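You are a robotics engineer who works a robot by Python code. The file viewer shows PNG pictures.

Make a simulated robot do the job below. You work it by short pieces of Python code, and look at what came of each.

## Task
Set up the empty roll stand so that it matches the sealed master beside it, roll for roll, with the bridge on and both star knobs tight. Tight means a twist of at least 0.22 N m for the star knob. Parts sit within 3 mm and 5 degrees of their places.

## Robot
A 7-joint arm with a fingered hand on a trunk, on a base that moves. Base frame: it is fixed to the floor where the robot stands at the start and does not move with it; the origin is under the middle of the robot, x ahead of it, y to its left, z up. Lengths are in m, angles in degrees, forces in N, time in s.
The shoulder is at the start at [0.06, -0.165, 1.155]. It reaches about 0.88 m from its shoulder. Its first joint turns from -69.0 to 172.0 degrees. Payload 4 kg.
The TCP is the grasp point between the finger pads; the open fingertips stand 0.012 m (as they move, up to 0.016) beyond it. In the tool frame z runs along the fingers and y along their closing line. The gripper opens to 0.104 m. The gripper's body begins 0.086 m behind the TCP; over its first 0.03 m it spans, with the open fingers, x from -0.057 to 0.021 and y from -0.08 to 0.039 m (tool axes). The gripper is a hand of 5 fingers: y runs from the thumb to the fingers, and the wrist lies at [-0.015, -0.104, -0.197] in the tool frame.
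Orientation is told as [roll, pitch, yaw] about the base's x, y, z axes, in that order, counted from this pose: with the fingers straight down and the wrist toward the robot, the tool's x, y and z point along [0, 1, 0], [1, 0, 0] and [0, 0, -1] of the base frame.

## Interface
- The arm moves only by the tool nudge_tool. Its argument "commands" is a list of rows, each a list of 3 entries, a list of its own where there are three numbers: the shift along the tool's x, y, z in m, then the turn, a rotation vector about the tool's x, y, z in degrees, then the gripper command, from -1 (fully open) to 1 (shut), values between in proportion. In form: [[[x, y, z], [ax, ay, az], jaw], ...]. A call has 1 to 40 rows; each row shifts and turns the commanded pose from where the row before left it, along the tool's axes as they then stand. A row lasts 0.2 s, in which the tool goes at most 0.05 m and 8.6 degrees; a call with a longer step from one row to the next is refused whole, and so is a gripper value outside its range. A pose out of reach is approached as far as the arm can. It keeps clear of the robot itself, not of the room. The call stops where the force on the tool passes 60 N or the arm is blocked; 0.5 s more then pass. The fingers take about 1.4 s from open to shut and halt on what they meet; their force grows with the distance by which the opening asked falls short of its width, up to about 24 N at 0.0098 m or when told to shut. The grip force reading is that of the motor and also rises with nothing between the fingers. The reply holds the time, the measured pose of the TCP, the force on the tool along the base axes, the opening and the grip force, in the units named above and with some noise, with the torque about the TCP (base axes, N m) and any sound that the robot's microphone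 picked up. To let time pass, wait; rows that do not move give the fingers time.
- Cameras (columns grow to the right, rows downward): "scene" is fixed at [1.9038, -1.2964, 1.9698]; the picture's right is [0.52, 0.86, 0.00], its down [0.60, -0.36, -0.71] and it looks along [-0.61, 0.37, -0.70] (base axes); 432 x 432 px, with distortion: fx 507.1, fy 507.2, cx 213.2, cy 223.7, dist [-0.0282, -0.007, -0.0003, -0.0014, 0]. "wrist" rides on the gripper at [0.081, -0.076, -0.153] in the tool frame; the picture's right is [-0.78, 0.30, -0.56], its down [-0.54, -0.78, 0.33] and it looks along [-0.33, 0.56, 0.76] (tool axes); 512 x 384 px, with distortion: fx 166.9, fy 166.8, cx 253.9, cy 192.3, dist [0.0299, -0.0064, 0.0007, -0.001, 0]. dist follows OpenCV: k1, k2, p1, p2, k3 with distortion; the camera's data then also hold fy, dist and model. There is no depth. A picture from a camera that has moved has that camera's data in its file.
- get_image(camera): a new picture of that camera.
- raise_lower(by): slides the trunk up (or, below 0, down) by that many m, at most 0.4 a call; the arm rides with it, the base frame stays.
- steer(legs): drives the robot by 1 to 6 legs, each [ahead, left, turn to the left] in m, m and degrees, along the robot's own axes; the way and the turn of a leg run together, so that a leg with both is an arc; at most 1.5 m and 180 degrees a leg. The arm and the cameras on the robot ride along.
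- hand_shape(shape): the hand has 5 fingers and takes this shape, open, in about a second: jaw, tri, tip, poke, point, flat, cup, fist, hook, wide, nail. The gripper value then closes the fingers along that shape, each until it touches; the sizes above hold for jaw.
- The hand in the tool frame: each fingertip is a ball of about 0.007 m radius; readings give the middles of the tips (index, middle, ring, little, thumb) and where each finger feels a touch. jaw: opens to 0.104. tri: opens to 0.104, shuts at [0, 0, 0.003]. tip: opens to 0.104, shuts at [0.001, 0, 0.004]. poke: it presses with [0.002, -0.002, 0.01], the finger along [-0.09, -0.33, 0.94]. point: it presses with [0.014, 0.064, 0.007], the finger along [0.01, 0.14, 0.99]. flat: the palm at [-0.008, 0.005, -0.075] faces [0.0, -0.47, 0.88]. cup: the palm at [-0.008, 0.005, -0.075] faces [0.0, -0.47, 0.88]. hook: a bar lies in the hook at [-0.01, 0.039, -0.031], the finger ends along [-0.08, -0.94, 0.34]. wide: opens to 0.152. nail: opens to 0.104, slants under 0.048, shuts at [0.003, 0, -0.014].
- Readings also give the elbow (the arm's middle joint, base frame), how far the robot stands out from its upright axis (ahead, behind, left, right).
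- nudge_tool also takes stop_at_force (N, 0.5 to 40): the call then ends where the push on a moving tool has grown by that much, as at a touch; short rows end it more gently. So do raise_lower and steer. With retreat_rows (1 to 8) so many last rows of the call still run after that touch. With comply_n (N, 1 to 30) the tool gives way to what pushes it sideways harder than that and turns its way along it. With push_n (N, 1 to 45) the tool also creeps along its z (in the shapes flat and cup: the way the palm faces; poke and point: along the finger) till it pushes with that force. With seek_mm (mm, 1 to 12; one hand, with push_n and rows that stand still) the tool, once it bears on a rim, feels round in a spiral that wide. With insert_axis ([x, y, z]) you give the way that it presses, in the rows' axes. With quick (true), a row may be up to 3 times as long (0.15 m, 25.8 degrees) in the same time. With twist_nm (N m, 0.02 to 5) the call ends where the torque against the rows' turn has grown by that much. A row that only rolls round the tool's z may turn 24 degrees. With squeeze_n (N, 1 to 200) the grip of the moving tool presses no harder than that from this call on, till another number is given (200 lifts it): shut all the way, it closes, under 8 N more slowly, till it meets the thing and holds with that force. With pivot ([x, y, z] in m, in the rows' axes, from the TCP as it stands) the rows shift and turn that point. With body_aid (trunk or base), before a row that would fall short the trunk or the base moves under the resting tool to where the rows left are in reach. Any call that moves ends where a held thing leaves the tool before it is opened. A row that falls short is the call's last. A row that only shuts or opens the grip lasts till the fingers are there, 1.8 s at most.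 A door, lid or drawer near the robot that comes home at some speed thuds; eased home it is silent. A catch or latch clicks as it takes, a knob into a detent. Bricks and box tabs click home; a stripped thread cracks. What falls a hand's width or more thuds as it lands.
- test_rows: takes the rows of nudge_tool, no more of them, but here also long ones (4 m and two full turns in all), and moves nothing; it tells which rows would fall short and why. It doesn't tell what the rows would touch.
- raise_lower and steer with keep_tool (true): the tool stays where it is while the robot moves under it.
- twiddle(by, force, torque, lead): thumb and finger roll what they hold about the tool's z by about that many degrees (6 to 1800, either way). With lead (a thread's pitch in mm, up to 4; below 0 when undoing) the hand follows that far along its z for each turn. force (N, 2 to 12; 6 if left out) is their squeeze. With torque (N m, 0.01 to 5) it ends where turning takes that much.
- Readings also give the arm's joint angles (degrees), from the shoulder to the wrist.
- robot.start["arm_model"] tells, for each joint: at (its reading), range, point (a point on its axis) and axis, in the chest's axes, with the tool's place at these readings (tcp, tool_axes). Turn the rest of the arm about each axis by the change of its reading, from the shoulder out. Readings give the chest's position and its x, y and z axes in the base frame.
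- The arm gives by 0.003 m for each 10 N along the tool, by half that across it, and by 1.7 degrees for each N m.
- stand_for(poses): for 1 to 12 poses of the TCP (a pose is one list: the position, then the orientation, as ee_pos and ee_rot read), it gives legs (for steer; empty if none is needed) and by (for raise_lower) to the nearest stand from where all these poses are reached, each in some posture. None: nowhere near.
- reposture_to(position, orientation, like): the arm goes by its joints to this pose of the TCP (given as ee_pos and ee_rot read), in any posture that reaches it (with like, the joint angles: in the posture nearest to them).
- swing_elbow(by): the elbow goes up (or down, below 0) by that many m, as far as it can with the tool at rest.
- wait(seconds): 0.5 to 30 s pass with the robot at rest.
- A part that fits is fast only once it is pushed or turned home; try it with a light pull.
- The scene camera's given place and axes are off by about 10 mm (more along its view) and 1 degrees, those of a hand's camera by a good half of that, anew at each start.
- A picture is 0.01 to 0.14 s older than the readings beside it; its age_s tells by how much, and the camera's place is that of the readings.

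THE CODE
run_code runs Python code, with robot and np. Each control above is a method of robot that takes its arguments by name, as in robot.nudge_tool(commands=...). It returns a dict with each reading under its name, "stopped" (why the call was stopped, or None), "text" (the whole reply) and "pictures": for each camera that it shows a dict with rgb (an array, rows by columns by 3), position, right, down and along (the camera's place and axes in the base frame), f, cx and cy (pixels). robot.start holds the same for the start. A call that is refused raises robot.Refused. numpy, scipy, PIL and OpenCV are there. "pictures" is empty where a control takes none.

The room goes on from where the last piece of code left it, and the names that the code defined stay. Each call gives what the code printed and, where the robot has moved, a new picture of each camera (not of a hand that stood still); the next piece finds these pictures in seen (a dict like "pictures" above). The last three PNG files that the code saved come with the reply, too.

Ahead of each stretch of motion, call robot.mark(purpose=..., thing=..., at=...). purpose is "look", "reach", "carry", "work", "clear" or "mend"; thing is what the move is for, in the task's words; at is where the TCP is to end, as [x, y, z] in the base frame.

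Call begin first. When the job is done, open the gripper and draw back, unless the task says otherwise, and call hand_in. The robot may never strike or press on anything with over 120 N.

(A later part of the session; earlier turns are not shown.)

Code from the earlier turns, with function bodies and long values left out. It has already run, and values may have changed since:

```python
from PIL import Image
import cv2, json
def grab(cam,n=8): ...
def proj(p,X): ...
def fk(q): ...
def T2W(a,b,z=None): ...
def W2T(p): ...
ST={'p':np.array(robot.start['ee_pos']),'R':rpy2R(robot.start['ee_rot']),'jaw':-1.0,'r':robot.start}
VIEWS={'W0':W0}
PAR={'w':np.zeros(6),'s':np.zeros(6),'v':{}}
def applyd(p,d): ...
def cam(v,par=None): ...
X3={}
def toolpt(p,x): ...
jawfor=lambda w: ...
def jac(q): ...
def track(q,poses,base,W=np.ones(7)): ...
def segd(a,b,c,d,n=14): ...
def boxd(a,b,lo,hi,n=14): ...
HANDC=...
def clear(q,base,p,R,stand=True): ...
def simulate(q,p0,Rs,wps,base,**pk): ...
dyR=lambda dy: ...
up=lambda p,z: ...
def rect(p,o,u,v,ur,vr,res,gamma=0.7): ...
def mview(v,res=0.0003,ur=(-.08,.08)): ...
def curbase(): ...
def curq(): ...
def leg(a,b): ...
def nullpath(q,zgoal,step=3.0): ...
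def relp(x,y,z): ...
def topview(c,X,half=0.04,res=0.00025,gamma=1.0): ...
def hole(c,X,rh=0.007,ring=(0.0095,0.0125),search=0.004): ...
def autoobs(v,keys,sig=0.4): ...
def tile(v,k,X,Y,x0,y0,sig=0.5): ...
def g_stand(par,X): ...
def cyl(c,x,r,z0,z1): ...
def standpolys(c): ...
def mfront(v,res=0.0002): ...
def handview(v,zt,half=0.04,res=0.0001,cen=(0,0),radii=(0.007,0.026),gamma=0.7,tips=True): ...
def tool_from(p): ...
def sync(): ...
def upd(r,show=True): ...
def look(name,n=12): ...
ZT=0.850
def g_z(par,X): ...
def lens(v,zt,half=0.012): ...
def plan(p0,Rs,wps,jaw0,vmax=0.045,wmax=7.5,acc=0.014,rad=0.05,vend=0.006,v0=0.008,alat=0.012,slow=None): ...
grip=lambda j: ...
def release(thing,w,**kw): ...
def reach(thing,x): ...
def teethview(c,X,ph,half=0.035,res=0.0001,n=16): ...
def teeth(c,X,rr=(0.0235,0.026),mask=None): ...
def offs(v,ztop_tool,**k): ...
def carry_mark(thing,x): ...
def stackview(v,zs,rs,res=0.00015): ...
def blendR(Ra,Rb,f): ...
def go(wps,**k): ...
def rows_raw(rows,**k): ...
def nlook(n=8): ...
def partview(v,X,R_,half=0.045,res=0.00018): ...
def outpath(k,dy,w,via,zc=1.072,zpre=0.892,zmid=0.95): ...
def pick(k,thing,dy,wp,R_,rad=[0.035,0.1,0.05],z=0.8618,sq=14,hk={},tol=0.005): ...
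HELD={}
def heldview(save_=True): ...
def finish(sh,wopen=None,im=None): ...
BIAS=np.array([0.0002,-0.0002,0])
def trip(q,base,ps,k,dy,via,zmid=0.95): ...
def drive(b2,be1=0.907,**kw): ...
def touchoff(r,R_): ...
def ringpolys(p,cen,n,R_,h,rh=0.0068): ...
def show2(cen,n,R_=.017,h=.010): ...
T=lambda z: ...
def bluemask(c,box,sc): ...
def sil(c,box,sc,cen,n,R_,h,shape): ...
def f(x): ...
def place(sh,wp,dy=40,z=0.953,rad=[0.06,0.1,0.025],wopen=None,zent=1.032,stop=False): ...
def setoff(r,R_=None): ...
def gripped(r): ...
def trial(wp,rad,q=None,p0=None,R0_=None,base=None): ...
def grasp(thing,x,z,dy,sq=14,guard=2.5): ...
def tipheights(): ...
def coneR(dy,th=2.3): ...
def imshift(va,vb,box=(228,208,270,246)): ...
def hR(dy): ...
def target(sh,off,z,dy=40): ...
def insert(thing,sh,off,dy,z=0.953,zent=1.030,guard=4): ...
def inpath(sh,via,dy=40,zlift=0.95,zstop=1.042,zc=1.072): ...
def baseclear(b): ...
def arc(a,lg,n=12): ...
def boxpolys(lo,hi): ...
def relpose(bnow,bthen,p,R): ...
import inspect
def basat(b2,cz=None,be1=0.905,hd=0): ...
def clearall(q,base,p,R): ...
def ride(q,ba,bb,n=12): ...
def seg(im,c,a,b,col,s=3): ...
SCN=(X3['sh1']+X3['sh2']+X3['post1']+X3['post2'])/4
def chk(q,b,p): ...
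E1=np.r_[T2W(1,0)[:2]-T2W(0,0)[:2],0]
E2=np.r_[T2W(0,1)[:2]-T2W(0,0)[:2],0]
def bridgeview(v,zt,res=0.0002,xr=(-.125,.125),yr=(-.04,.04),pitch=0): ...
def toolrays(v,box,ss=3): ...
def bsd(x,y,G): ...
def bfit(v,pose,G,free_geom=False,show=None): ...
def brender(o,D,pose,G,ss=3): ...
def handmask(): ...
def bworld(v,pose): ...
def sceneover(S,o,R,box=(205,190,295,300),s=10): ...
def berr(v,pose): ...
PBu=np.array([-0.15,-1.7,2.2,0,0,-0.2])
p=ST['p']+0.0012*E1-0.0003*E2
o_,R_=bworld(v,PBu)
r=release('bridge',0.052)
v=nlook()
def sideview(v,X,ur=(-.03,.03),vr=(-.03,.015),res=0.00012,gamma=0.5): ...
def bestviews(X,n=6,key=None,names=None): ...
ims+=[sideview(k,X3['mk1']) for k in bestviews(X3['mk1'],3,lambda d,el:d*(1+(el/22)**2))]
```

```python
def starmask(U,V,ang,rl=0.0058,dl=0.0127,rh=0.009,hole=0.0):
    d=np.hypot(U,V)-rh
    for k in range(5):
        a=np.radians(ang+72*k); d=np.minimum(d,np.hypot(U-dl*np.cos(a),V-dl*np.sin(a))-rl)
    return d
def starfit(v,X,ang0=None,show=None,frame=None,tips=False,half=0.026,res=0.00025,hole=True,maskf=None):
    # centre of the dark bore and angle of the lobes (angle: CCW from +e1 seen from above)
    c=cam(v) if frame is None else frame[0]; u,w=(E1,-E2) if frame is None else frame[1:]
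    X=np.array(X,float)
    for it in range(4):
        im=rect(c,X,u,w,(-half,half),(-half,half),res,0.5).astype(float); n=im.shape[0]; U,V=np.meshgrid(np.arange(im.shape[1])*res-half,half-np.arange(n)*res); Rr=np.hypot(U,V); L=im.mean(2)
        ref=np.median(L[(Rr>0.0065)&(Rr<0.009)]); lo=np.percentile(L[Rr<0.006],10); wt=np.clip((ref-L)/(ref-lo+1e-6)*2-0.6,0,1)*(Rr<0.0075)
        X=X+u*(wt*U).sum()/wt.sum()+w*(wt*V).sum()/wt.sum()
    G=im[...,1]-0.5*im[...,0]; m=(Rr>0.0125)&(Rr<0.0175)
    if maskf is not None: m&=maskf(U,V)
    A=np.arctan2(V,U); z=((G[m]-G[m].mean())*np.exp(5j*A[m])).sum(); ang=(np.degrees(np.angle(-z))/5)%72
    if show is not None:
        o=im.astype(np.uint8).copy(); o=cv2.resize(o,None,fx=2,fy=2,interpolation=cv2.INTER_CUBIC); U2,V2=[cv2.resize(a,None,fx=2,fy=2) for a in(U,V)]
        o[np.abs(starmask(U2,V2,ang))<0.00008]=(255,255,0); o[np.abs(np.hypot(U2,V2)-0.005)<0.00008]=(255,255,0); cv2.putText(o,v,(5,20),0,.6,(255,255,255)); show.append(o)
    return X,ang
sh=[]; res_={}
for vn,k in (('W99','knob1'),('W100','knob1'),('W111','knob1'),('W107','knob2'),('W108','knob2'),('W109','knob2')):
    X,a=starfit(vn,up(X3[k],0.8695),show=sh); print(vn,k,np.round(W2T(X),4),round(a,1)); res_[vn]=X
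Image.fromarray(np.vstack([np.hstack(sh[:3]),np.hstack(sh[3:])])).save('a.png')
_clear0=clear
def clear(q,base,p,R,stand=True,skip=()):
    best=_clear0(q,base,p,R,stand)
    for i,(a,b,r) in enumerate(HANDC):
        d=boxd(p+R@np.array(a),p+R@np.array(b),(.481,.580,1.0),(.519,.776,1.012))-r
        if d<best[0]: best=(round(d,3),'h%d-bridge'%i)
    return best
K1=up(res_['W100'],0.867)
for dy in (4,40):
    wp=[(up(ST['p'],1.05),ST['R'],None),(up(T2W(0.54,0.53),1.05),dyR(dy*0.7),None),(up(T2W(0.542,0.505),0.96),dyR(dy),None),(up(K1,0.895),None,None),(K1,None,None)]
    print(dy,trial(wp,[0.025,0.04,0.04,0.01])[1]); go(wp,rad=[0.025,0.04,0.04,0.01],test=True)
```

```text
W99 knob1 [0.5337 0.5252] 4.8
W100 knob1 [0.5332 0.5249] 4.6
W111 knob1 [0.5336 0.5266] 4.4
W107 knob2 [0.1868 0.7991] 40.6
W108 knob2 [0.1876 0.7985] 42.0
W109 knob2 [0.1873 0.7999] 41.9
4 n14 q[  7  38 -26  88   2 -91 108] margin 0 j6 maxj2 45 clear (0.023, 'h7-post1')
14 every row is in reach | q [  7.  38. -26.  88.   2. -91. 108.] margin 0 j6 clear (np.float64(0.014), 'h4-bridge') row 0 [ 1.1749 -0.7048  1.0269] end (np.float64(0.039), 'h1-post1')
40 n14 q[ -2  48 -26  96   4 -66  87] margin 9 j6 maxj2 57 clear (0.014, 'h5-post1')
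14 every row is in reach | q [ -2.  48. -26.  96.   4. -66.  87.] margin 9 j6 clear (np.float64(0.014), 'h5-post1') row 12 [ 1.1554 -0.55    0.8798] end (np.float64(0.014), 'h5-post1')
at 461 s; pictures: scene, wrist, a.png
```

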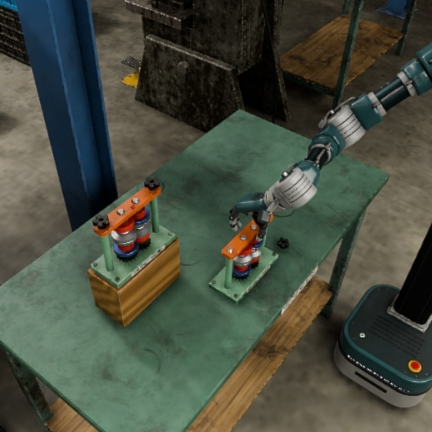

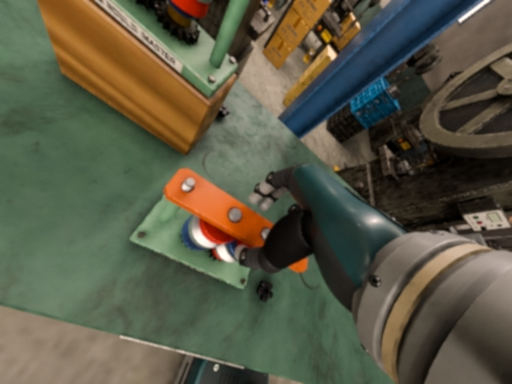

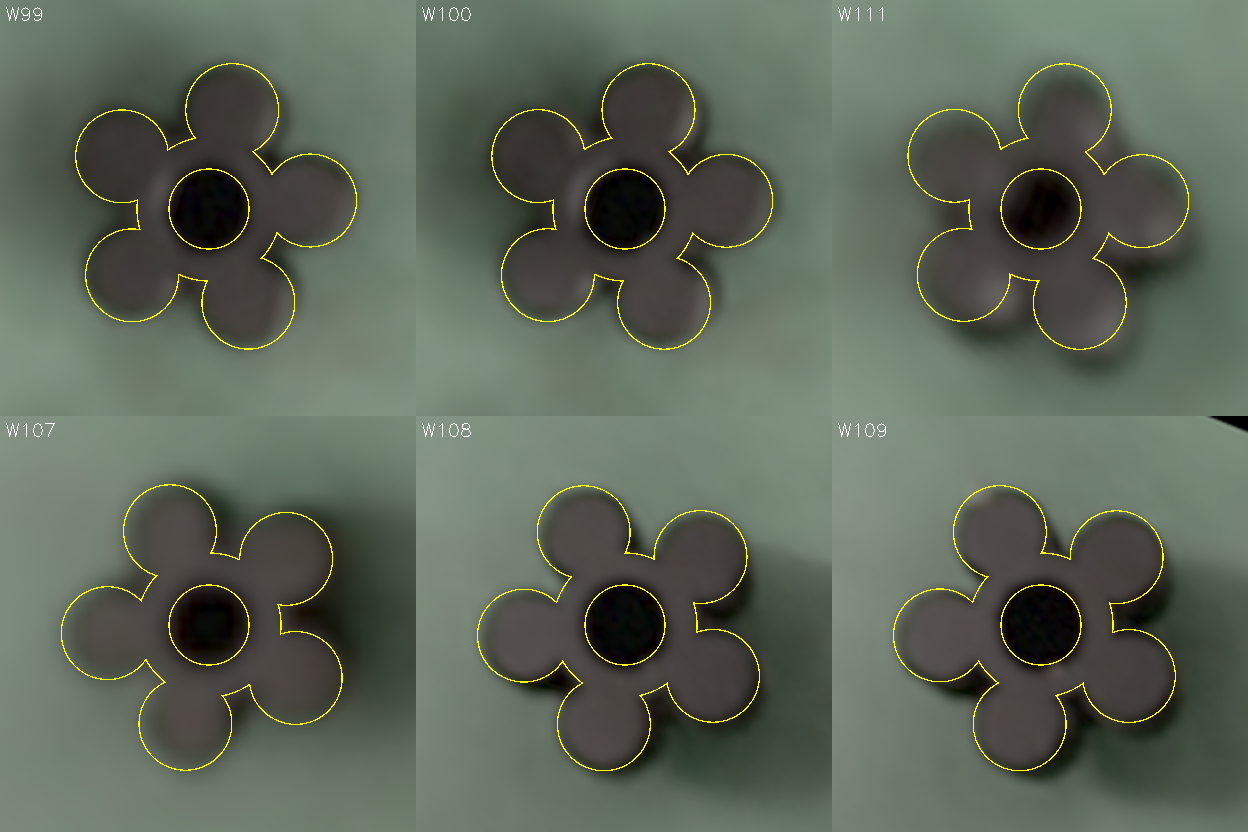

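```python
K1=up(T2W(0.5334,0.5251),0.867)
wp=[(up(ST['p'],1.052),ST['R'],None),(up(T2W(0.535,0.54),1.052),dyR(34),None),(up(T2W(0.543,0.503),0.96),dyR(40.6),jawfor(0.054)),(up(K1,0.897),None,None)]
print(trial(wp,[0.025,0.04,0.04])[1])
reach('star knob',K1)
r=go(wp,rad=[0.025,0.04,0.04],vmax=0.04)
v=nlook(); sh=[]; X,a=starfit(v,up(K1,0.8695),show=sh); print(v,np.round((X-K1)*1e3,1),a); Image.fromarray(sh[0]).save('a.png')
```

```text
n15 q[ -3  51 -25 101   7 -69  85] margin 9 j6 maxj2 58 clear (0.013, 'h5-post1')
t 464.0  p [ 1.1583 -0.5504  0.8961] [  -0.     0.2 -119.5] F [0.0, 0.4, -0.7] M [-0.02, -0.01, 0.01] w 0.0533 g 0.0 
   q [-1.1, 51.5, -26.4, 101.7, 7.2, -71.0, 86.7] {}
W129 [ 0.7 -0.7  2.5] 3.661720773748546
at 464 s; pictures: scene, wrist, a.png
```

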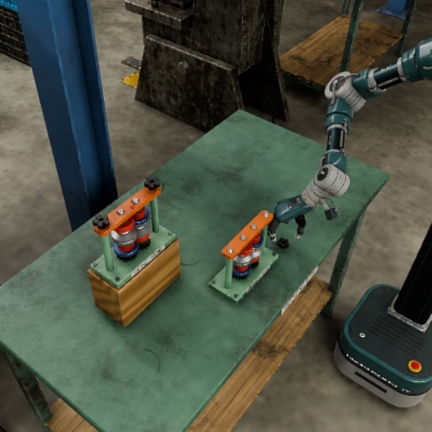

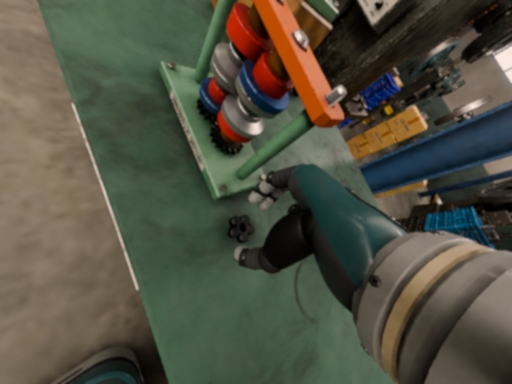

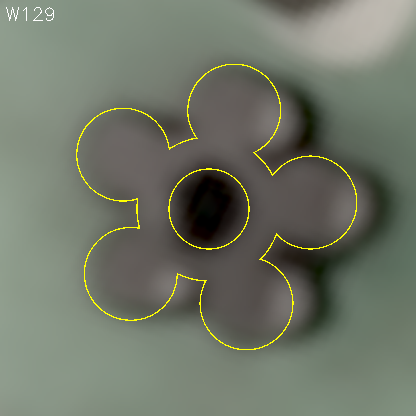

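```python
K1=up((X+K1)/2,0.867); c=cam(v); im=rect(c,up(K1,0.866),E1,-E2,(-.08,.05),(-.08,.04),0.0002,0.6)
Rk=dyR(40.2)
for tp in ST['r']['fingertips'][:2]+ST['r']['fingertips'][4:]:
    e=Rk@np.array(tp); cv2.circle(im,(int((e@E1+.08)/.0002),int((.04+e@E2)/.0002)),35,(255,0,255),1)
Image.fromarray(im).save('a.png'); print(ST['r']['fingertips'])
a_=sideview(v,up(SCN,0.95),(-.11,.11),(-.11,.09),0.00025,0.7); Image.fromarray(a_).save('b.png')
```

```text
[[0.0093, 0.0337, 0.0044], [-0.0072, 0.0332, 0.0042], [-0.0251, -0.0075, -0.0549], [-0.0359, -0.0077, -0.0625], [-0.0006, -0.0345, 0.0034]]
at 464 s; pictures: a.png, b.png
```

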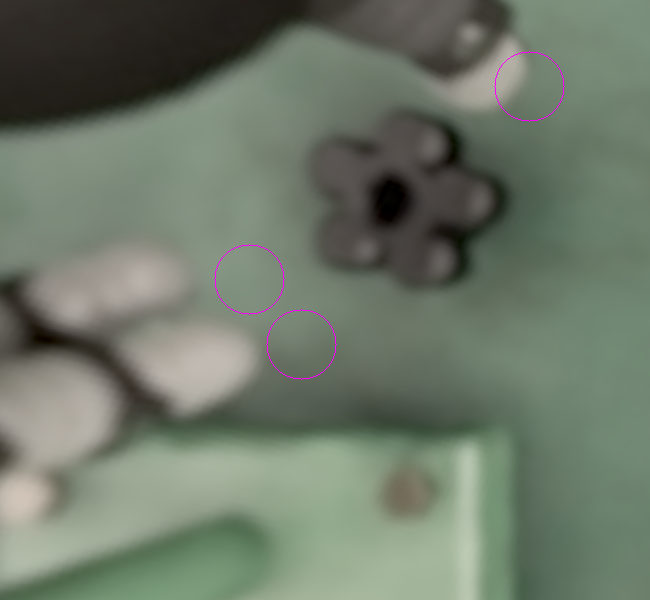

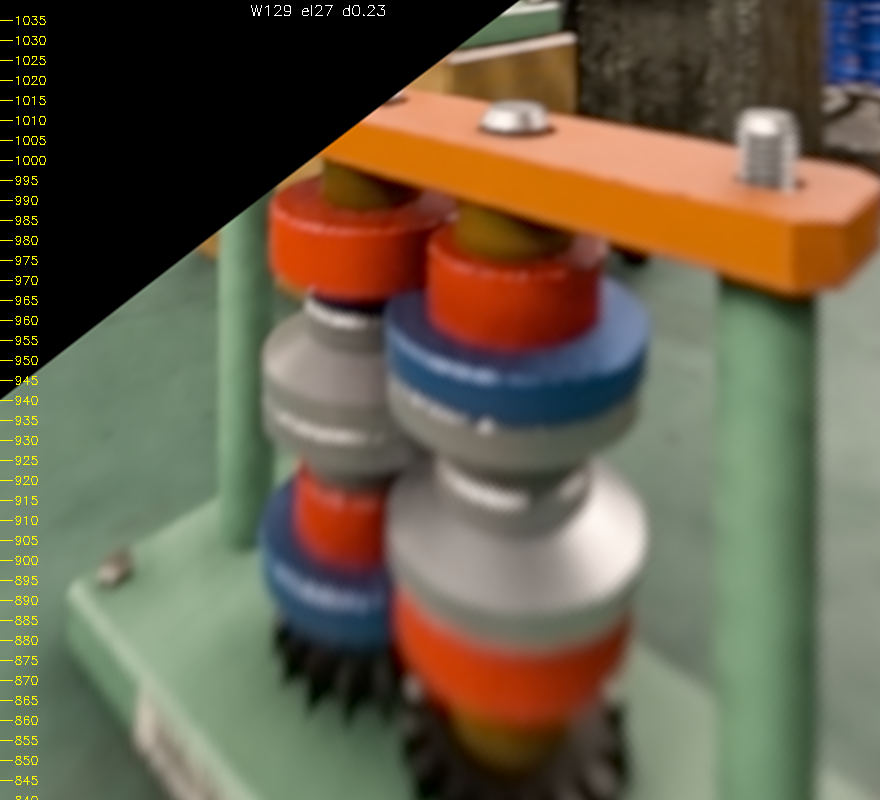

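```python
r=grasp('star knob',K1,0.8665,40.2,sq=10)
if r and r['grasp_force']<8: r=rows_raw(grip(1.0)*2,squeeze_n=10)
def knobinhand(v,zt,show=None,c0=(0,0)):
    p=VIEWS[v]; c=applyd(p,PAR['w']); R=p['R']; X,a=starfit(v,toolpt(p,(*c0,zt)),show=show,frame=(c,-R[:,0],R[:,1]))
    return (R.T@(X-p['tcp']))[:2],a
v=nlook(); sh=[]; zt=ST['p'][2]-0.8695; off,a=knobinhand(v,zt,sh); print(v,np.round(off*1e3,1),a,zt,r['fingertips'])
Image.fromarray(np.hstack([sh[0],handview(v,zt,0.026,0.000125,cen=off,radii=(0.005,0.0185))])).save('a.png')
HELD.update(k='knob1',thing='star knob',zt=zt,off=off,R=(0.005,0.0185),zb=ST['p'][2]-ZT)
```

```text
t 465.6  p [ 1.1535 -0.5504  0.8668] [  -0.2    0.1 -119.4] F [-1.1, 0.1, 0.7] M [-0.01, 0.01, -0.01] w 0.0533 g 0.1 
   q [-1.1, 48.9, -27.4, 96.7, 4.7, -67.0, 87.0] {}
t 467.8  p [ 1.1535 -0.5502  0.8668] [  -0.2    0.1 -119.4] F [-0.3, -0.6, 0.2] M [0.0, 0.01, 0.02] w 0.0224 g 7.3 
   q [-1.1, 48.9, -27.4, 96.7, 4.6, -67.0, 87.0] {'mean force': [-0.06, -0.06, -0.17], 'touch': [[0.0065, 0.0145, 0.0032], [-0.0052, 0.0113, 0.0038], None, None, [0.0, -0.0182, 0.0031]]}
t 468.4  p [ 1.1535 -0.5502  0.8668] [  -0.2    0.1 -119.4] F [0.8, 0.2, -0.4] M [-0.01, -0.01, 0.01] w 0.0217 g 7.4 
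   q [-1.1, 48.9, -27.4, 96.7, 4.6, -67.0, 87.0] {'mean force': [-0.05, 0.04, 0.04], 'touch': [[0.0065, 0.0139, 0.0038], [-0.004, 0.012, 0.0042], None, None, [0.0006, -0.0179, 0.0033]]}
W130 [ 1.3 -2.3] 17.227284376153865 -0.002736835194400822 [[0.0092, 0.0181, 0.0037], [-0.0097, 0.0149, 0.0036], [-0.025, -0.0068, -0.0659], [-0.036, -0.006, -0.0704], [0.0003, -0.0223, 0.0027]]
at 468 s; pictures: scene, wrist, a.png
```

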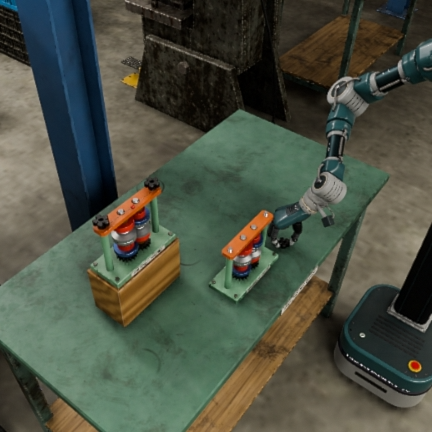

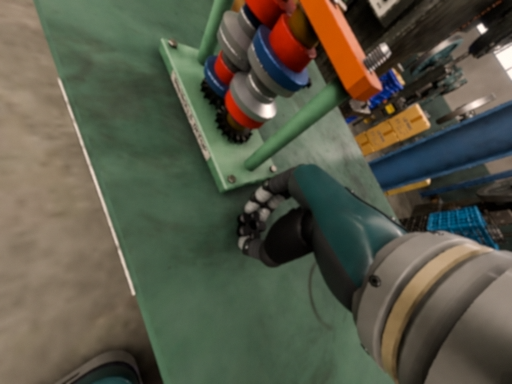

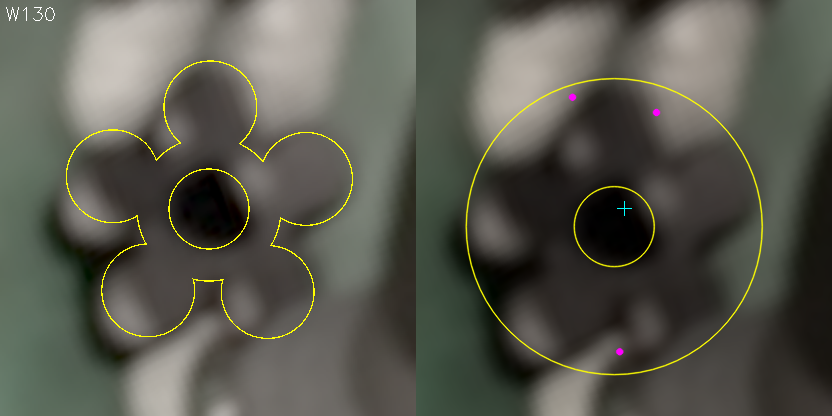

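```python
def ktarget(post,off,z,dy): return up(X3[post],z)-(dyR(dy)@np.array([off[0],off[1],0]))*[1,1,0]
off=HELD['off']; b=curbase()
wp=[(up(ST['p'],0.90),ST['R'],None),(up(T2W(0.543,0.503),0.96),dyR(42),None),(up(T2W(0.53,0.52),1.06),dyR(60),None),(ktarget('post1',off,1.06,90),dyR(90),None),(ktarget('post1',off,1.04,90),None,None)]
q,s=trial(wp,[0.02,0.04,0.04,0.015]); print(s)
for rng in (range(90,221,10),range(90,-61,-10)):
    qs=track(q,[(ktarget('post1',off,1.04,d),dyR(d)) for d in rng],b)
    for d,a in list(zip(rng,qs))[::2]: print(d,np.round(a).astype(int),chk(a,b,ktarget('post1',off,1.04,d)),_clear0(a,b,ktarget('post1',off,1.04,d),dyR(d),False))
```

```text
n16 q[  8  72 -21  98  59 -45  20] margin 23 j4 maxj2 79 clear (0.014, 'h5-post1')
90 [  8  72 -21  98  59 -45  20] 0.0 (np.float64(0.185), 'h7-block')
110 [ 12  72 -23  91  82 -45 -17] 0.0 (np.float64(0.189), 'h8-block')
130 [ 18  67 -22  82  96 -57 -49] 0.0 (np.float64(0.189), 'h9-block')
150 [ 27  62 -24  72  99 -73 -72] 0.0 (np.float64(0.196), 'h9-block')
170 [ 37  56 -29  61  98 -88 -91] 0.0 (np.float64(0.178), 'fa-master')
190 [  46   51  -35   51   94 -101 -110] 0.0 (np.float64(0.146), 'fa-master')
210 [  54   47  -41   43   87 -110 -129] 0.0 (np.float64(0.124), 'fa-master')
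90 [  8  72 -21  98  59 -45  20] 0.0 (np.float64(0.185), 'h7-block')
70 [  8  68 -19 103  40 -58  48] 0.0 (np.float64(0.181), 'h7-block')
50 [ 11  61 -19 104  28 -74  66] 0.0 (np.float64(0.179), 'h5-block')
30 [ 17  54 -21 102  20 -91  79] 0.0 (np.float64(0.182), 'h5-block')
10 [  22   47  -21   97   14 -105   91] 0.0 (np.float64(0.193), 'h5-block')
-10 [  28   40  -21   90    9 -116  103] 0.0 (np.float64(0.208), 'h5-block')
-30 [  33   34  -18   80    5 -124  114] 0.0 (np.float64(0.184), 'h10-master')
-50 [  38   29  -13   70    3 -130  127] 0.0 (np.float64(0.151), 'h10-master')
at 468 s; pictures: none, as the robot has not moved
```

```python
off=np.array([0.0010,-0.0024]); HELD['off']=off
tt=ktarget('post1',off,1.052,156)+BIAS
wp=[(up(ST['p'],0.90),ST['R'],None),(up(T2W(0.543,0.503),0.96),dyR(50),None),(up(T2W(0.535,0.51),1.06),dyR(100),None),(up(tt,1.064),dyR(150),None),(tt,dyR(156),None)]
print(trial(wp,[0.02,0.04,0.04,0.012])[1]); go(wp,rad=[0.02,0.04,0.04,0.012],test=True)
```

```text
n27 q[-66 136  -4  70  29  54  52] margin 0 j1 maxj2 135 clear (0.014, 'h5-post1')
27 every row is in reach | q [-66. 136.  -4.  70.  29.  54.  52.] margin 0 j1 clear (np.float64(0.014), 'h5-post1') row 0 [ 1.1535 -0.5501  0.881 ] end (np.float64(0.033), 'h4-bridge')
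at 468 s; pictures: scene, wrist
```

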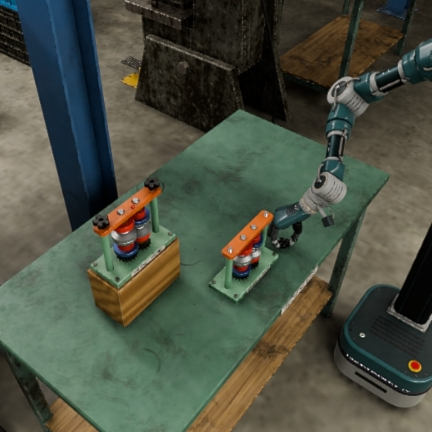

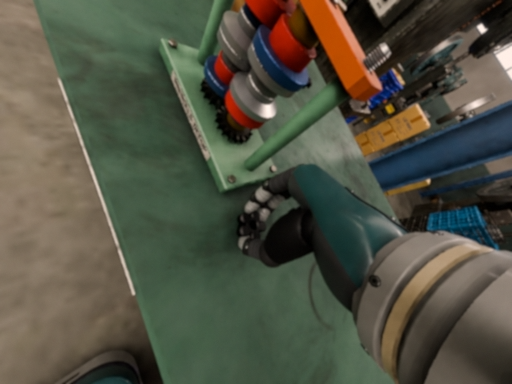

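```python
q0=curq(); b=curbase(); ez=fk(q0)[2][3][2]
def sweep(q,post,off,z,d0,d1,b):
    ds=np.linspace(d0,d1,max(2,int(abs(d1-d0)/8))); Q=np.array(track(q,[(ktarget(post,off,z,d),dyR(d)) for d in ds],b))
    return Q[-1],'j2max %d j6 %d..%d j4 %d..%d maxstep %.0f'%(Q[:,1].max(),Q[:,5].min(),Q[:,5].max(),Q[:,3].min(),Q[:,3].max(),np.abs(np.diff(Q,axis=0)).max())
for drop in (0,0.02,0.04,0.06):
    q=nullpath(q0,ez-drop,1.0)[-1] if drop else q0
    wp=[(up(ST['p'],0.90),ST['R'],None),(up(T2W(0.543,0.503),0.96),dyR(41),None),(up(T2W(0.535,0.52),1.056),dyR(45),None),(ktarget('post1',off,1.056,75),dyR(75),None)]
    q1,s=trial(wp,[0.02,0.04,0.03],q=q); print(drop,np.round(q),s)
    q2,s=sweep(q1,'post1',off,1.052,75,156,b); print('    ',np.round(q2),s)
    q3,s=sweep(q2,'post1',off,1.038,156,12,b); print('    ',np.round(q3),s)
```

```text
0 [ -1.  49. -27.  97.   5. -67.  87.] n14 q[  8  71 -19 103  45 -55  42] margin 22 j4 maxj2 71 clear (0.014, 'h5-post1')
     [ 30.  61. -25.  70.  99. -79. -76.] j2max 73 j6 -78..-43 j4 69..102 maxstep 17
     [  22.   47.  -21.   97.   14. -103.   90.] j2max 72 j6 -103..-42 j4 68..103 maxstep 16
0.02 [ -4.  44. -20.  97.   2. -67.  81.] n14 q[  4  66 -11 103  44 -59  37] margin 22 j4 maxj2 65 clear (0.014, 'h5-post1')
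     [ 29.  59. -20.  70.  97. -81. -76.] j2max 69 j6 -81..-48 j4 69..102 maxstep 16
     [  20.   43.  -16.   97.    9. -104.   85.] j2max 68 j6 -103..-47 j4 68..103 maxstep 15
0.04 [ -7.  38. -13.  97.  -1. -67.  74.] n14 q[  3  59  -4 103  42 -64  32] margin 22 j4 maxj2 59 clear (0.014, 'h5-post1')
     [ 27.  57. -16.  70.  93. -83. -76.] j2max 64 j6 -83..-53 j4 69..102 maxstep 14
     [  18.   38.  -10.   97.    3. -105.   80.] j2max 63 j6 -104..-52 j4 68..103 maxstep 14
0.06 [ -8.  31.  -5.  97.  -4. -67.  66.] n14 q[  3  52   3 103  38 -69  25] margin 22 j4 maxj2 51 clear (0.014, 'h5-post1')
     [ 26.  54. -11.  70.  90. -86. -76.] j2max 57 j6 -86..-60 j4 69..102 maxstep 13
     [  17.   32.   -4.   97.   -3. -105.   74.] j2max 57 j6 -104..-58 j4 68..103 maxstep 12
at 468 s; pictures: none, as the robot has not moved
```

```python
tt=ktarget('post1',off,1.050,156)+BIAS
wp=[(up(ST['p'],0.90),ST['R'],None),(up(T2W(0.543,0.503),0.96),dyR(41),None),(up(T2W(0.535,0.52),1.058),dyR(45),None),(ktarget('post1',off,1.060,75)-0.008*E2,dyR(75),None),(tt,dyR(156),None)]
s=trial(wp,[0.02,0.04,0.03,0.004])[1]; print(s)
carry_mark('star knob',up(tt,1.038))
r=go(wp,rad=[0.02,0.04,0.03,0.004],v0=0.004,vmax=0.04,slow=lambda a:0.012 if a[2]<0.88 else 1); print(r['fingertips'])
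v=nlook(); sh=[]; o2,a=knobinhand(v,HELD['zt'],sh,off); print(v,np.round(o2*1e3,1),a)
Image.fromarray(np.hstack([sh[0],handview(v,HELD['zt'],0.026,0.000125,cen=o2,radii=(0.005,0.0185))])).save('a.png')
VIEWS['Sb']=grab('scene',8); Image.fromarray(sceneover('Sb',None,None,box=(235,180,305,260))).save('b.png')
```

```text
n39 q[ 30  60 -24  70  99 -79 -76] margin 22 j4 maxj2 75 clear (0.014, 'h5-post1')
t 476.0  p [ 1.1526 -0.6302  1.0516] [-0.  -0.2 -3.7] F [-0.2, -0.1, 0.3] M [0.04, 0.0, -0.06] w 0.0201 g 6.8 
   q [29.5, 60.8, -24.0, 71.5, 98.8, -78.6, -75.0] {'touch': [[0.0064, 0.0151, 0.004], [-0.0039, 0.0122, 0.0037], None, None, [0.0012, -0.0177, 0.0031]]}
[[0.0106, 0.0183, 0.0036], [-0.0097, 0.0149, 0.0036], [-0.0253, -0.0038, -0.0647], [-0.0371, -0.0065, -0.0707], [0.0016, -0.0221, 0.0024]]
W131 [ 1.  -2.1] 19.923872249906427
at 476 s; pictures: scene, wrist, a.png, b.png
```

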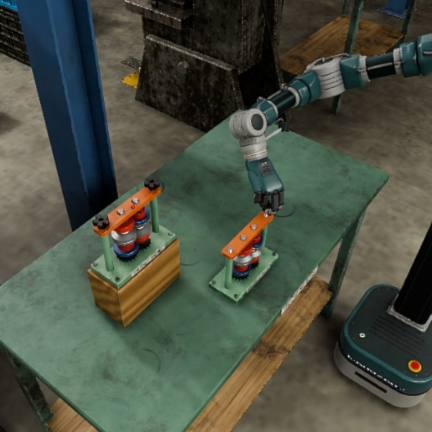

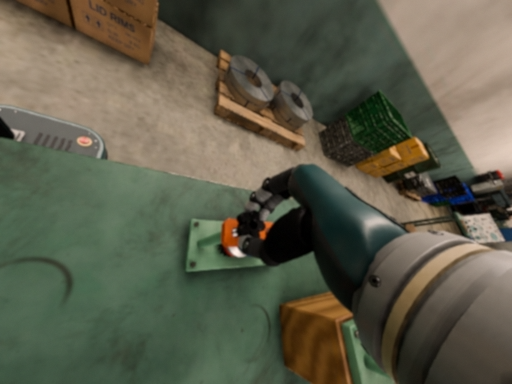

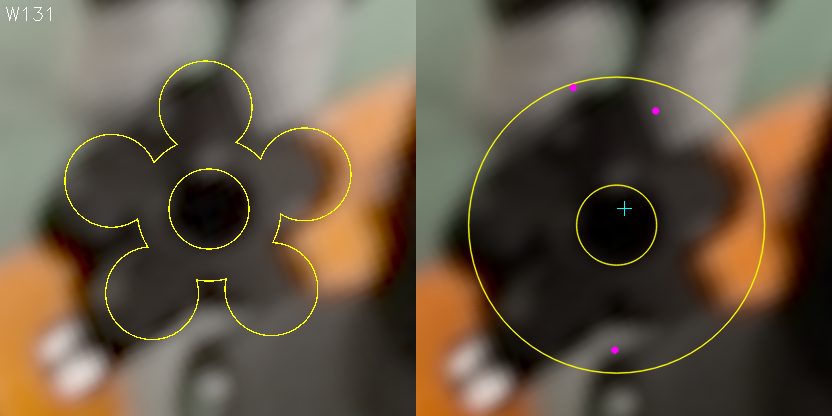

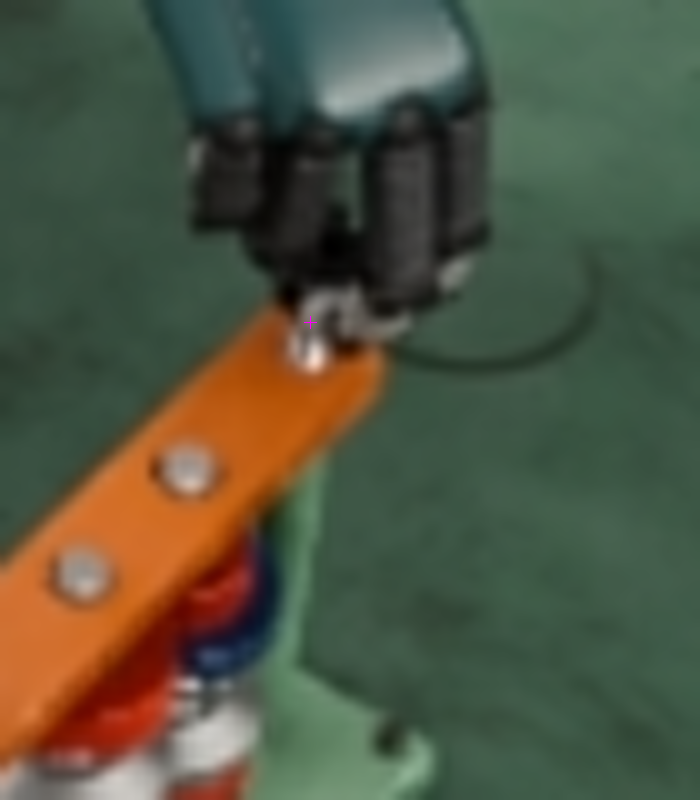

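```python
def enh(v,zt,half=0.03,res=0.0001,gain=None,cen=(0.001,-0.0022),ang=18):
    p=VIEWS[v]; c=applyd(p,PAR['w']); R=p['R']
    us=np.arange(-half,half,res); U,V=np.meshgrid(us,-us); Pp=toolpt(p,(0,0,zt))+U[...,None]*(-R[:,0])+V[...,None]*R[:,1]; uv=proj(c,Pp.reshape(-1,3)).reshape(U.shape+(2,)).astype(np.float32)
    im=cv2.remap(c['f32'],uv[...,0],uv[...,1],cv2.INTER_CUBIC); im=(255*np.clip(im/(gain or 70),0,1)**0.6).astype(np.uint8)
    U=U+cen[0]; V=V-cen[1]
    im[np.abs(starmask(U,V,ang))<0.00005]=(255,255,0); im[np.abs(np.hypot(U,V)-0.005)<0.00005]=(255,255,0); return im
v2=nlook(16) if 'n' in inspect.signature(nlook).parameters else nlook()
Image.fromarray(np.hstack([enh('W130',HELD['zt'],gain=50),enh(v2,HELD['zt'],gain=50)])).save('a.png')
```

```text
at 476 s; pictures: a.png
```

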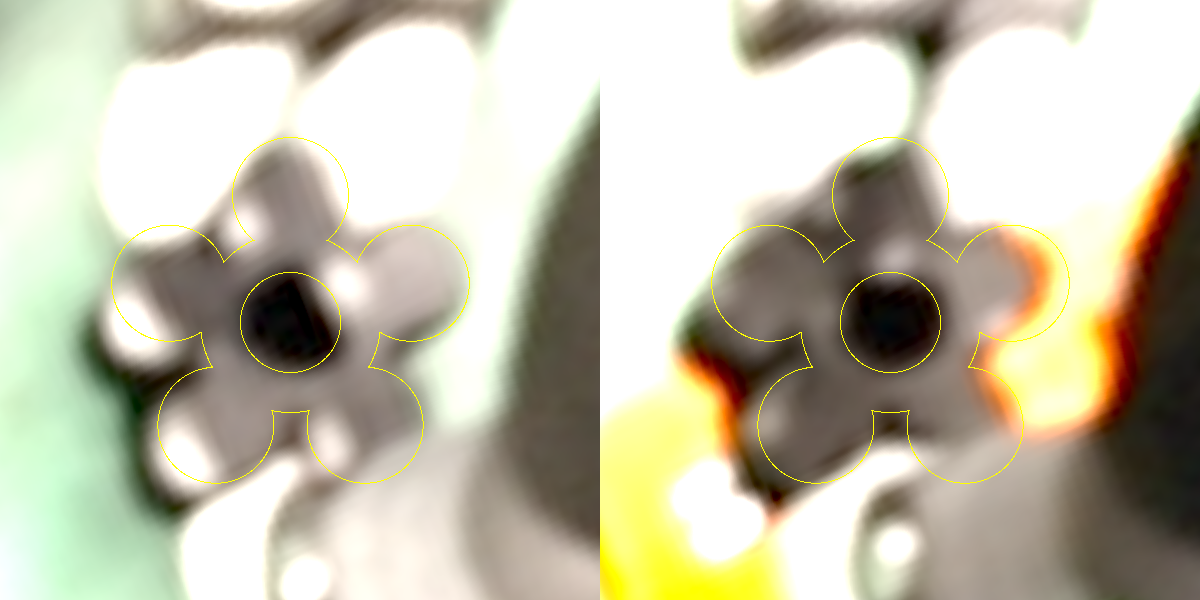

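```python
def studview(v,k,half=0.02,res=0.0001,z0=1.012):
    c=cam(v); X=up(X3[k],1.018); d=X-c['position']; d/=np.linalg.norm(d); u=np.cross(d,[0,0,1.]); u/=np.linalg.norm(u); w=np.cross(u,d)
    im=rect(c,X,u,w,(-half,half),(-half,half),res,0.9).copy()
    for z,r_ in ((z0,0.005),(1.0218,0.005),(1.0248,0.0035)):
        P=up(X3[k],z)+r_*np.array([[np.cos(a),np.sin(a),0] for a in np.linspace(0,6.283,40)]); D=P-c['position']; t=((X-c['position'])@d)/(D@d); Q=c['position']+D*t[:,None]-X
        cv2.polylines(im,[np.round(np.stack([(Q@u+half)/res,(half-Q@w)/res],1)*8).astype(np.int32)],True,(0,255,255),1,cv2.LINE_AA,3)
    cv2.putText(im,v+' '+k,(5,20),0,.6,(255,255,255)); return im
Image.fromarray(np.vstack([np.hstack([studview(a,'post1') for a in ('W129','W130',v2)]),np.hstack([studview(a,'post2') for a in ('W128','W121','W118')])])).save('a.png')
kc=ST['p']+ST['R']@np.r_[0.001,-0.0022,0]; e=kc-X3['post1']; print(np.round([e@E1*1e3,e@E2*1e3],1))
```

```text
[1.8 1.4]
at 476 s; pictures: a.png
```

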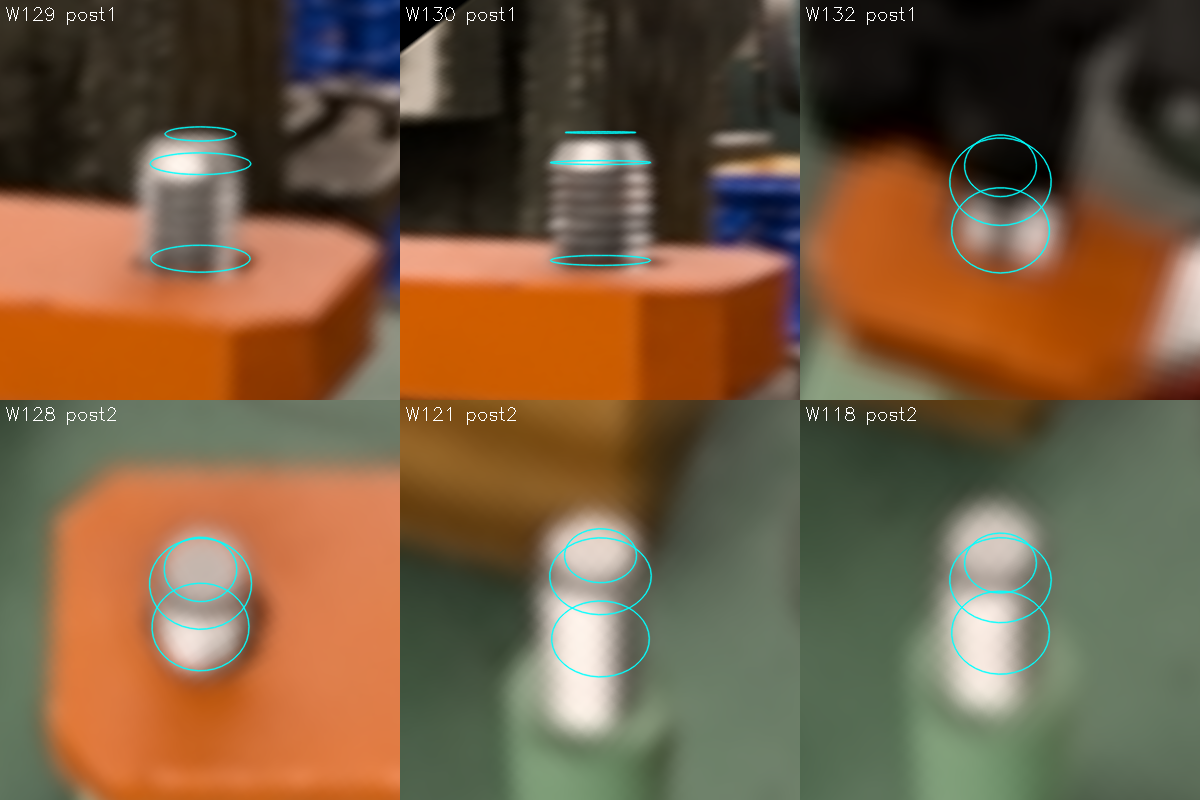

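```python
HELD['off']=np.array([0.001,-0.0022]); P1=X3['post1']-0.0007*E1+0.0003*E2
p=P1-(ST['R']@np.r_[HELD['off'],0])
carry_mark('star knob',up(p,1.038))
r=go([(up(p,1.046),dyR(156),None),(up(p,1.033),None,None)],kw=dict(stop_at_force=3),vmax=0.003,v0=0.002,vend=0.002,rad=0.002); print(r['fingertips'])
v=nlook(); kc=ST['p']+ST['R']@np.r_[HELD['off'],0]; e=kc-P1; print(v,np.round([e@E1*1e3,e@E2*1e3],1),'knob bottom',ST['p'][2]-HELD['zb'])
Image.fromarray(np.hstack([enh(v,HELD['zt'],gain=50),cv2.resize(studview(v,'post1',0.03),(600,600))])).save('a.png')
```

```text
t 478.0 stopped in row 7: the force on the tool changed by as much as was asked; the commanded pose now lies on the row's line, as far along as the tool got p [ 1.1495 -0.6309  1.036 ] [ 0.  -0.2 -3.3] F [2.2, -3.6, 0.0] M [0.0, -0.07, 0.03] w 0.0217 g 9.1 
   q [29.0, 59.8, -24.1, 69.5, 98.6, -78.3, -77.3] {'touch': [[0.0065, 0.0149, 0.0041], [-0.0053, 0.0123, 0.0049], None, None, [0.0015, -0.017, 0.0031]]}
[[0.0085, 0.0192, 0.0035], [-0.0097, 0.0149, 0.0036], [-0.0253, -0.0038, -0.0647], [-0.0371, -0.0065, -0.0707], [0.0002, -0.0203, 0.003]]
W133 [-0.7  0.7] knob bottom 1.0191939326260435
at 478 s; pictures: scene, wrist, a.png
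```

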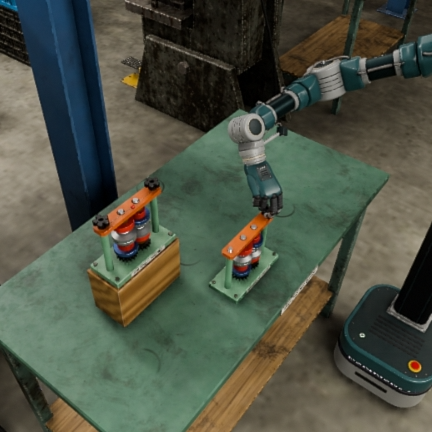

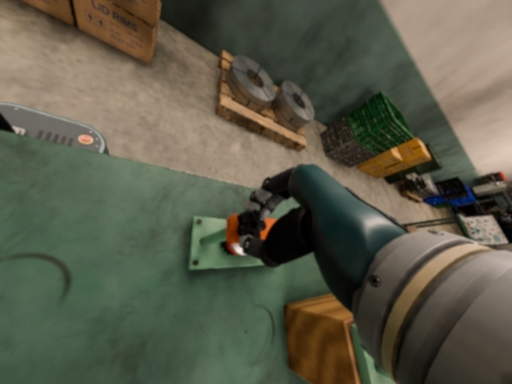

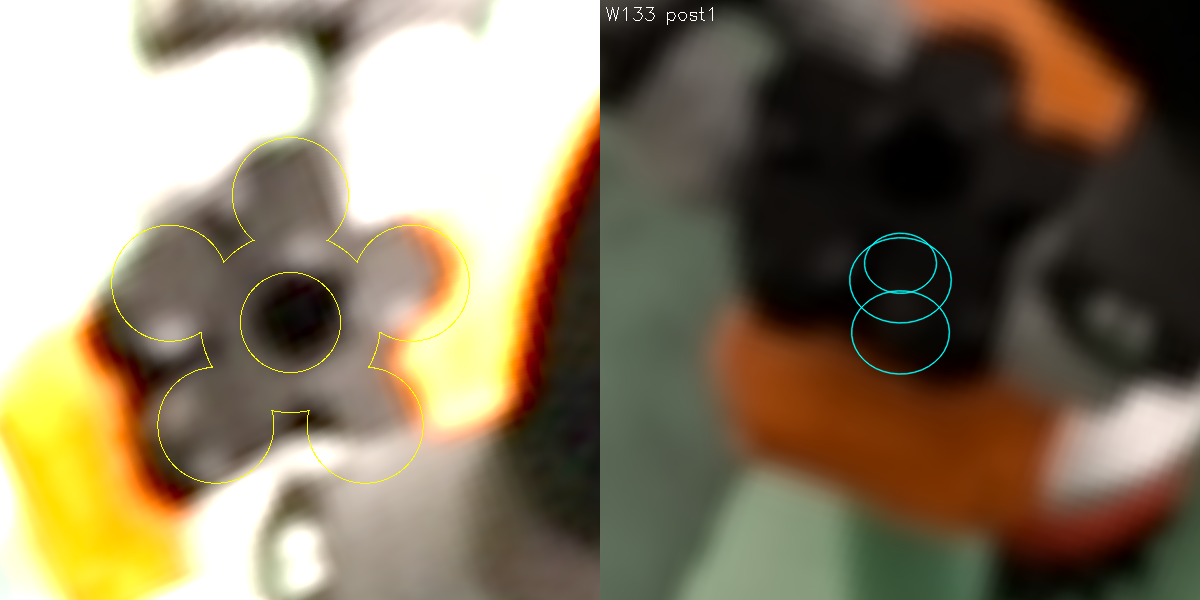

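```python
d=0.0013*E2+0.0003*E1; dl=ST['R'].T@d; j=ST['jaw']
r=rows_raw([[[float(dl[0]),float(dl[1]),0],[0,0,0],j]]+[[[0,0,0],[0,0,0],j]]*3)
r=rows_raw([[[0,0,0.001],[0,0,0],j]]*6+[[[0,0,0],[0,0,0],j]]*2,stop_at_force=2.5); print(r['fingertips'],r['ee_pos'])
v=nlook(); kc=ST['p']+ST['R']@np.r_[HELD['off'],0]; e=kc-P1; print(v,np.round([e@E1*1e3,e@E2*1e3],1),'knob bottom',ST['p'][2]-HELD['zb'])
Image.fromarray(np.hstack([enh(v,HELD['zt'],gain=50),cv2.resize(studview(v,'post1',0.03),(600,600))])).save('a.png')
```

```text
t 478.9  p [ 1.1493 -0.6312  1.0362] [ 0.1 -0.2 -3.2] F [3.9, -1.7, -1.6] M [0.02, -0.07, 0.07] w 0.0205 g 10.5 
   q [29.2, 59.7, -24.2, 69.2, 98.6, -78.5, -77.4] {'mean force': [2.78, -1.41, -1.53], 'touch': [[0.007, 0.0145, 0.0039], [-0.0049, 0.0121, 0.0042], None, None, [0.0007, -0.0165, 0.0023]]}
t 480.1 stopped in row 4: the force on the tool changed by as much as was asked; the commanded pose now lies on the row's line, as far along as the tool got p [ 1.1496 -0.6312  1.0361] [ 0.1 -0.1 -3.3] F [1.4, -1.4, 0.3] M [0.01, -0.04, 0.02] w 0.0204 g 9.9 
   q [29.3, 59.6, -24.2, 69.3, 98.4, -78.5, -77.3] {'touch': [[0.0073, 0.0156, 0.0035], [-0.0057, 0.0126, 0.0042], None, None, [0.0016, -0.0173, 0.003]]}
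[[0.0095, 0.0179, 0.0041], [-0.0097, 0.0149, 0.0036], [-0.0253, -0.0038, -0.0647], [-0.0371, -0.0065, -0.0707], [0.0002, -0.0203, 0.003]] [1.1505, -0.6295, 1.0368]
W134 [-0.8  1. ] knob bottom 1.0193001650584463
at 480 s; pictures: scene, wrist, a.png
```

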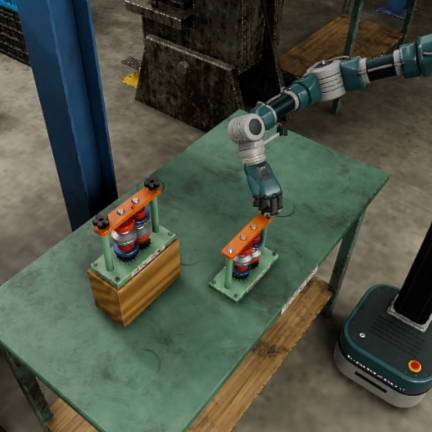

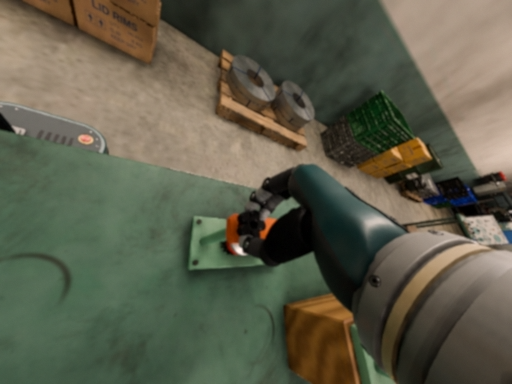

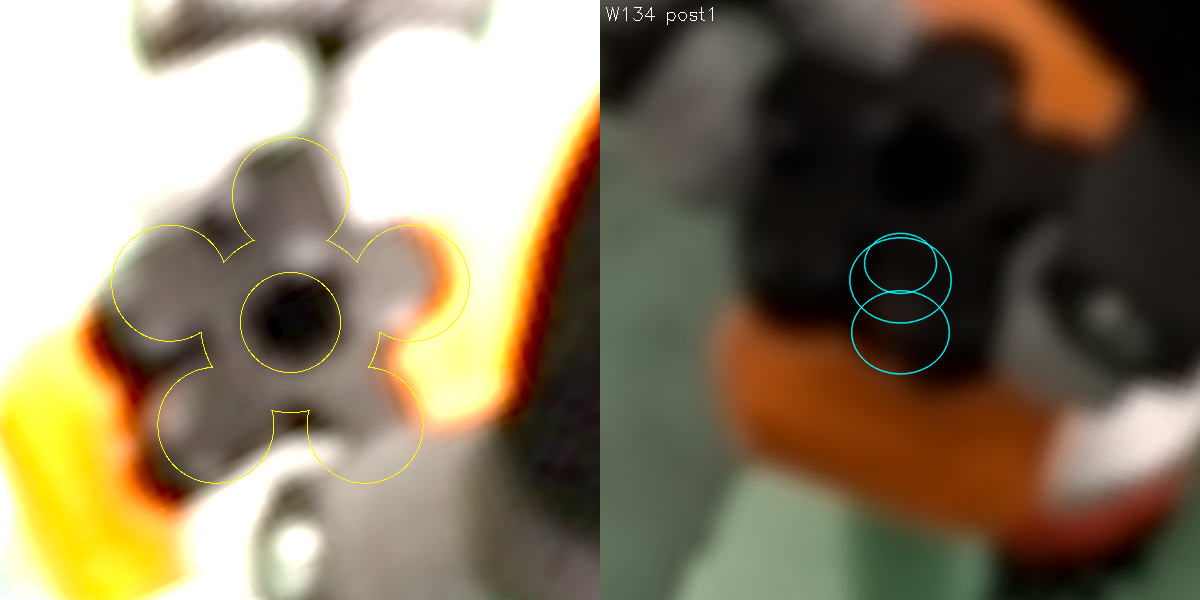

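```python
def turnrows(deg,j,step=12,dz=0.0,shift=(0,0)):
    n=int(np.ceil(abs(deg)/step))+2; w=np.ones(n); w[0]=w[-1]=0.33; w[1]=w[-2]=0.7; w/=w.sum()
    return [[[float(shift[0]*(i==0)),float(shift[1]*(i==0)),float(dz*a)],[0,0,float(deg*a)],j] for i,a in enumerate(w)]
def dyof(R): y=R[:,1]; return float(np.degrees(np.arctan2(y@E2,-(y@E1))))
def kstat(r,P,off):
    kc=ST['p']+ST['R']@np.r_[off,0]; e=kc-P; F=np.array(r.get('mean force') or r['wrist_force'])
    print('   dy %.1f axis err %s z %.4f Ftable %s Ftool %s Mz %.2f'%(dyof(ST['R']),np.round([e@E1*1e3,e@E2*1e3],1),ST['p'][2],np.round([F@E1,F@E2,F[2]],1),np.round((ST['R'].T@F)[:2],1),r['wrist_torque'][2]))
robot.mark(purpose='work',thing='star knob',at=[float(a) for a in ST['p']])
dl=ST['R'].T@(0.0004*E1+0.0004*E2); j=ST['jaw']; PV=[0.001,-0.0022,0.0]
r=rows_raw(turnrows(144,j,10,shift=dl[:2])+[[[0,0,0],[0,0,0],j]]*3,push_n=3,twist_nm=0.15,pivot=PV); kstat(r,P1,HELD['off']); print(r['text'])
v=nlook(); Image.fromarray(np.hstack([enh(v,HELD['zt'],gain=60),cv2.resize(studview(v,'post1',0.03),(600,600))])).save('a.png')
```

```text
t 484.3  p [ 1.1478 -0.63    1.0352] [   0.2   -0.1 -147.5] F [0.7, 1.0, 1.7] M [-0.02, -0.02, 0.03] w 0.0189 g 10.2 
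   q [20.8, 45.0, -19.0, 97.9, 10.9, -103.6, 88.3] {'mean force': [0.73, 0.25, 2.66], 'touch': [[0.0068, 0.0146, 0.0034], [-0.0062, 0.0114, 0.0047], None, None, [0.001, -0.0178, 0.0035]]}
   dy 12.1 axis err [1.9 1.6] z 1.0352 Ftable [0.8 0.  2.7] Ftool [ 0.2 -0.7] Mz 0.03
clock: 484.3
ee_pos: [1.1455, -0.6291, 1.0359]
ee_rot: [0.3, -0.1, -147.5]
wrist_force: [0.7, 1.0, 1.7]
mean force: [0.73, 0.25, 2.66]
wrist_torque: [-0.02, -0.02, 0.03]
gripper_width: 0.0189
grasp_force: 10.2
shape: tri
fingertips: [[0.0088, 0.0184, 0.0043], [-0.0086, 0.014, 0.0035], [-0.0246, -0.0045, -0.0662], [-0.0371, -0.0065, -0.0707], [0.0002, -0.0203, 0.003]]
touch: [[0.0068, 0.0146, 0.0034], [-0.0062, 0.0114, 0.0047], -, -, [0.001, -0.0178, 0.0035]]
joint angles: [20.8, 45.0, -19.0, 97.9, 10.9, -103.6, 88.3]
elbow: [1.0392, -0.3044, 1.181]
joints allow a turn about the tool's z of: [20.0, -250.0]
trunk travel left (down, up): [-0.897, 0.013]
robot x, y, heading: [1.3648, -0.0103, -69.8]
stands out: [0.539, 0.24, 0.24, 0.482]
chest position: [1.3562, -0.0141, 1.4039]
chest axes: [[0.3442, -0.9389, -0.0016], [0.9389, 0.3442, 0.0029], [-0.0022, -0.0025, 1.0]]
at 484 s; pictures: scene, wrist, a.png
```

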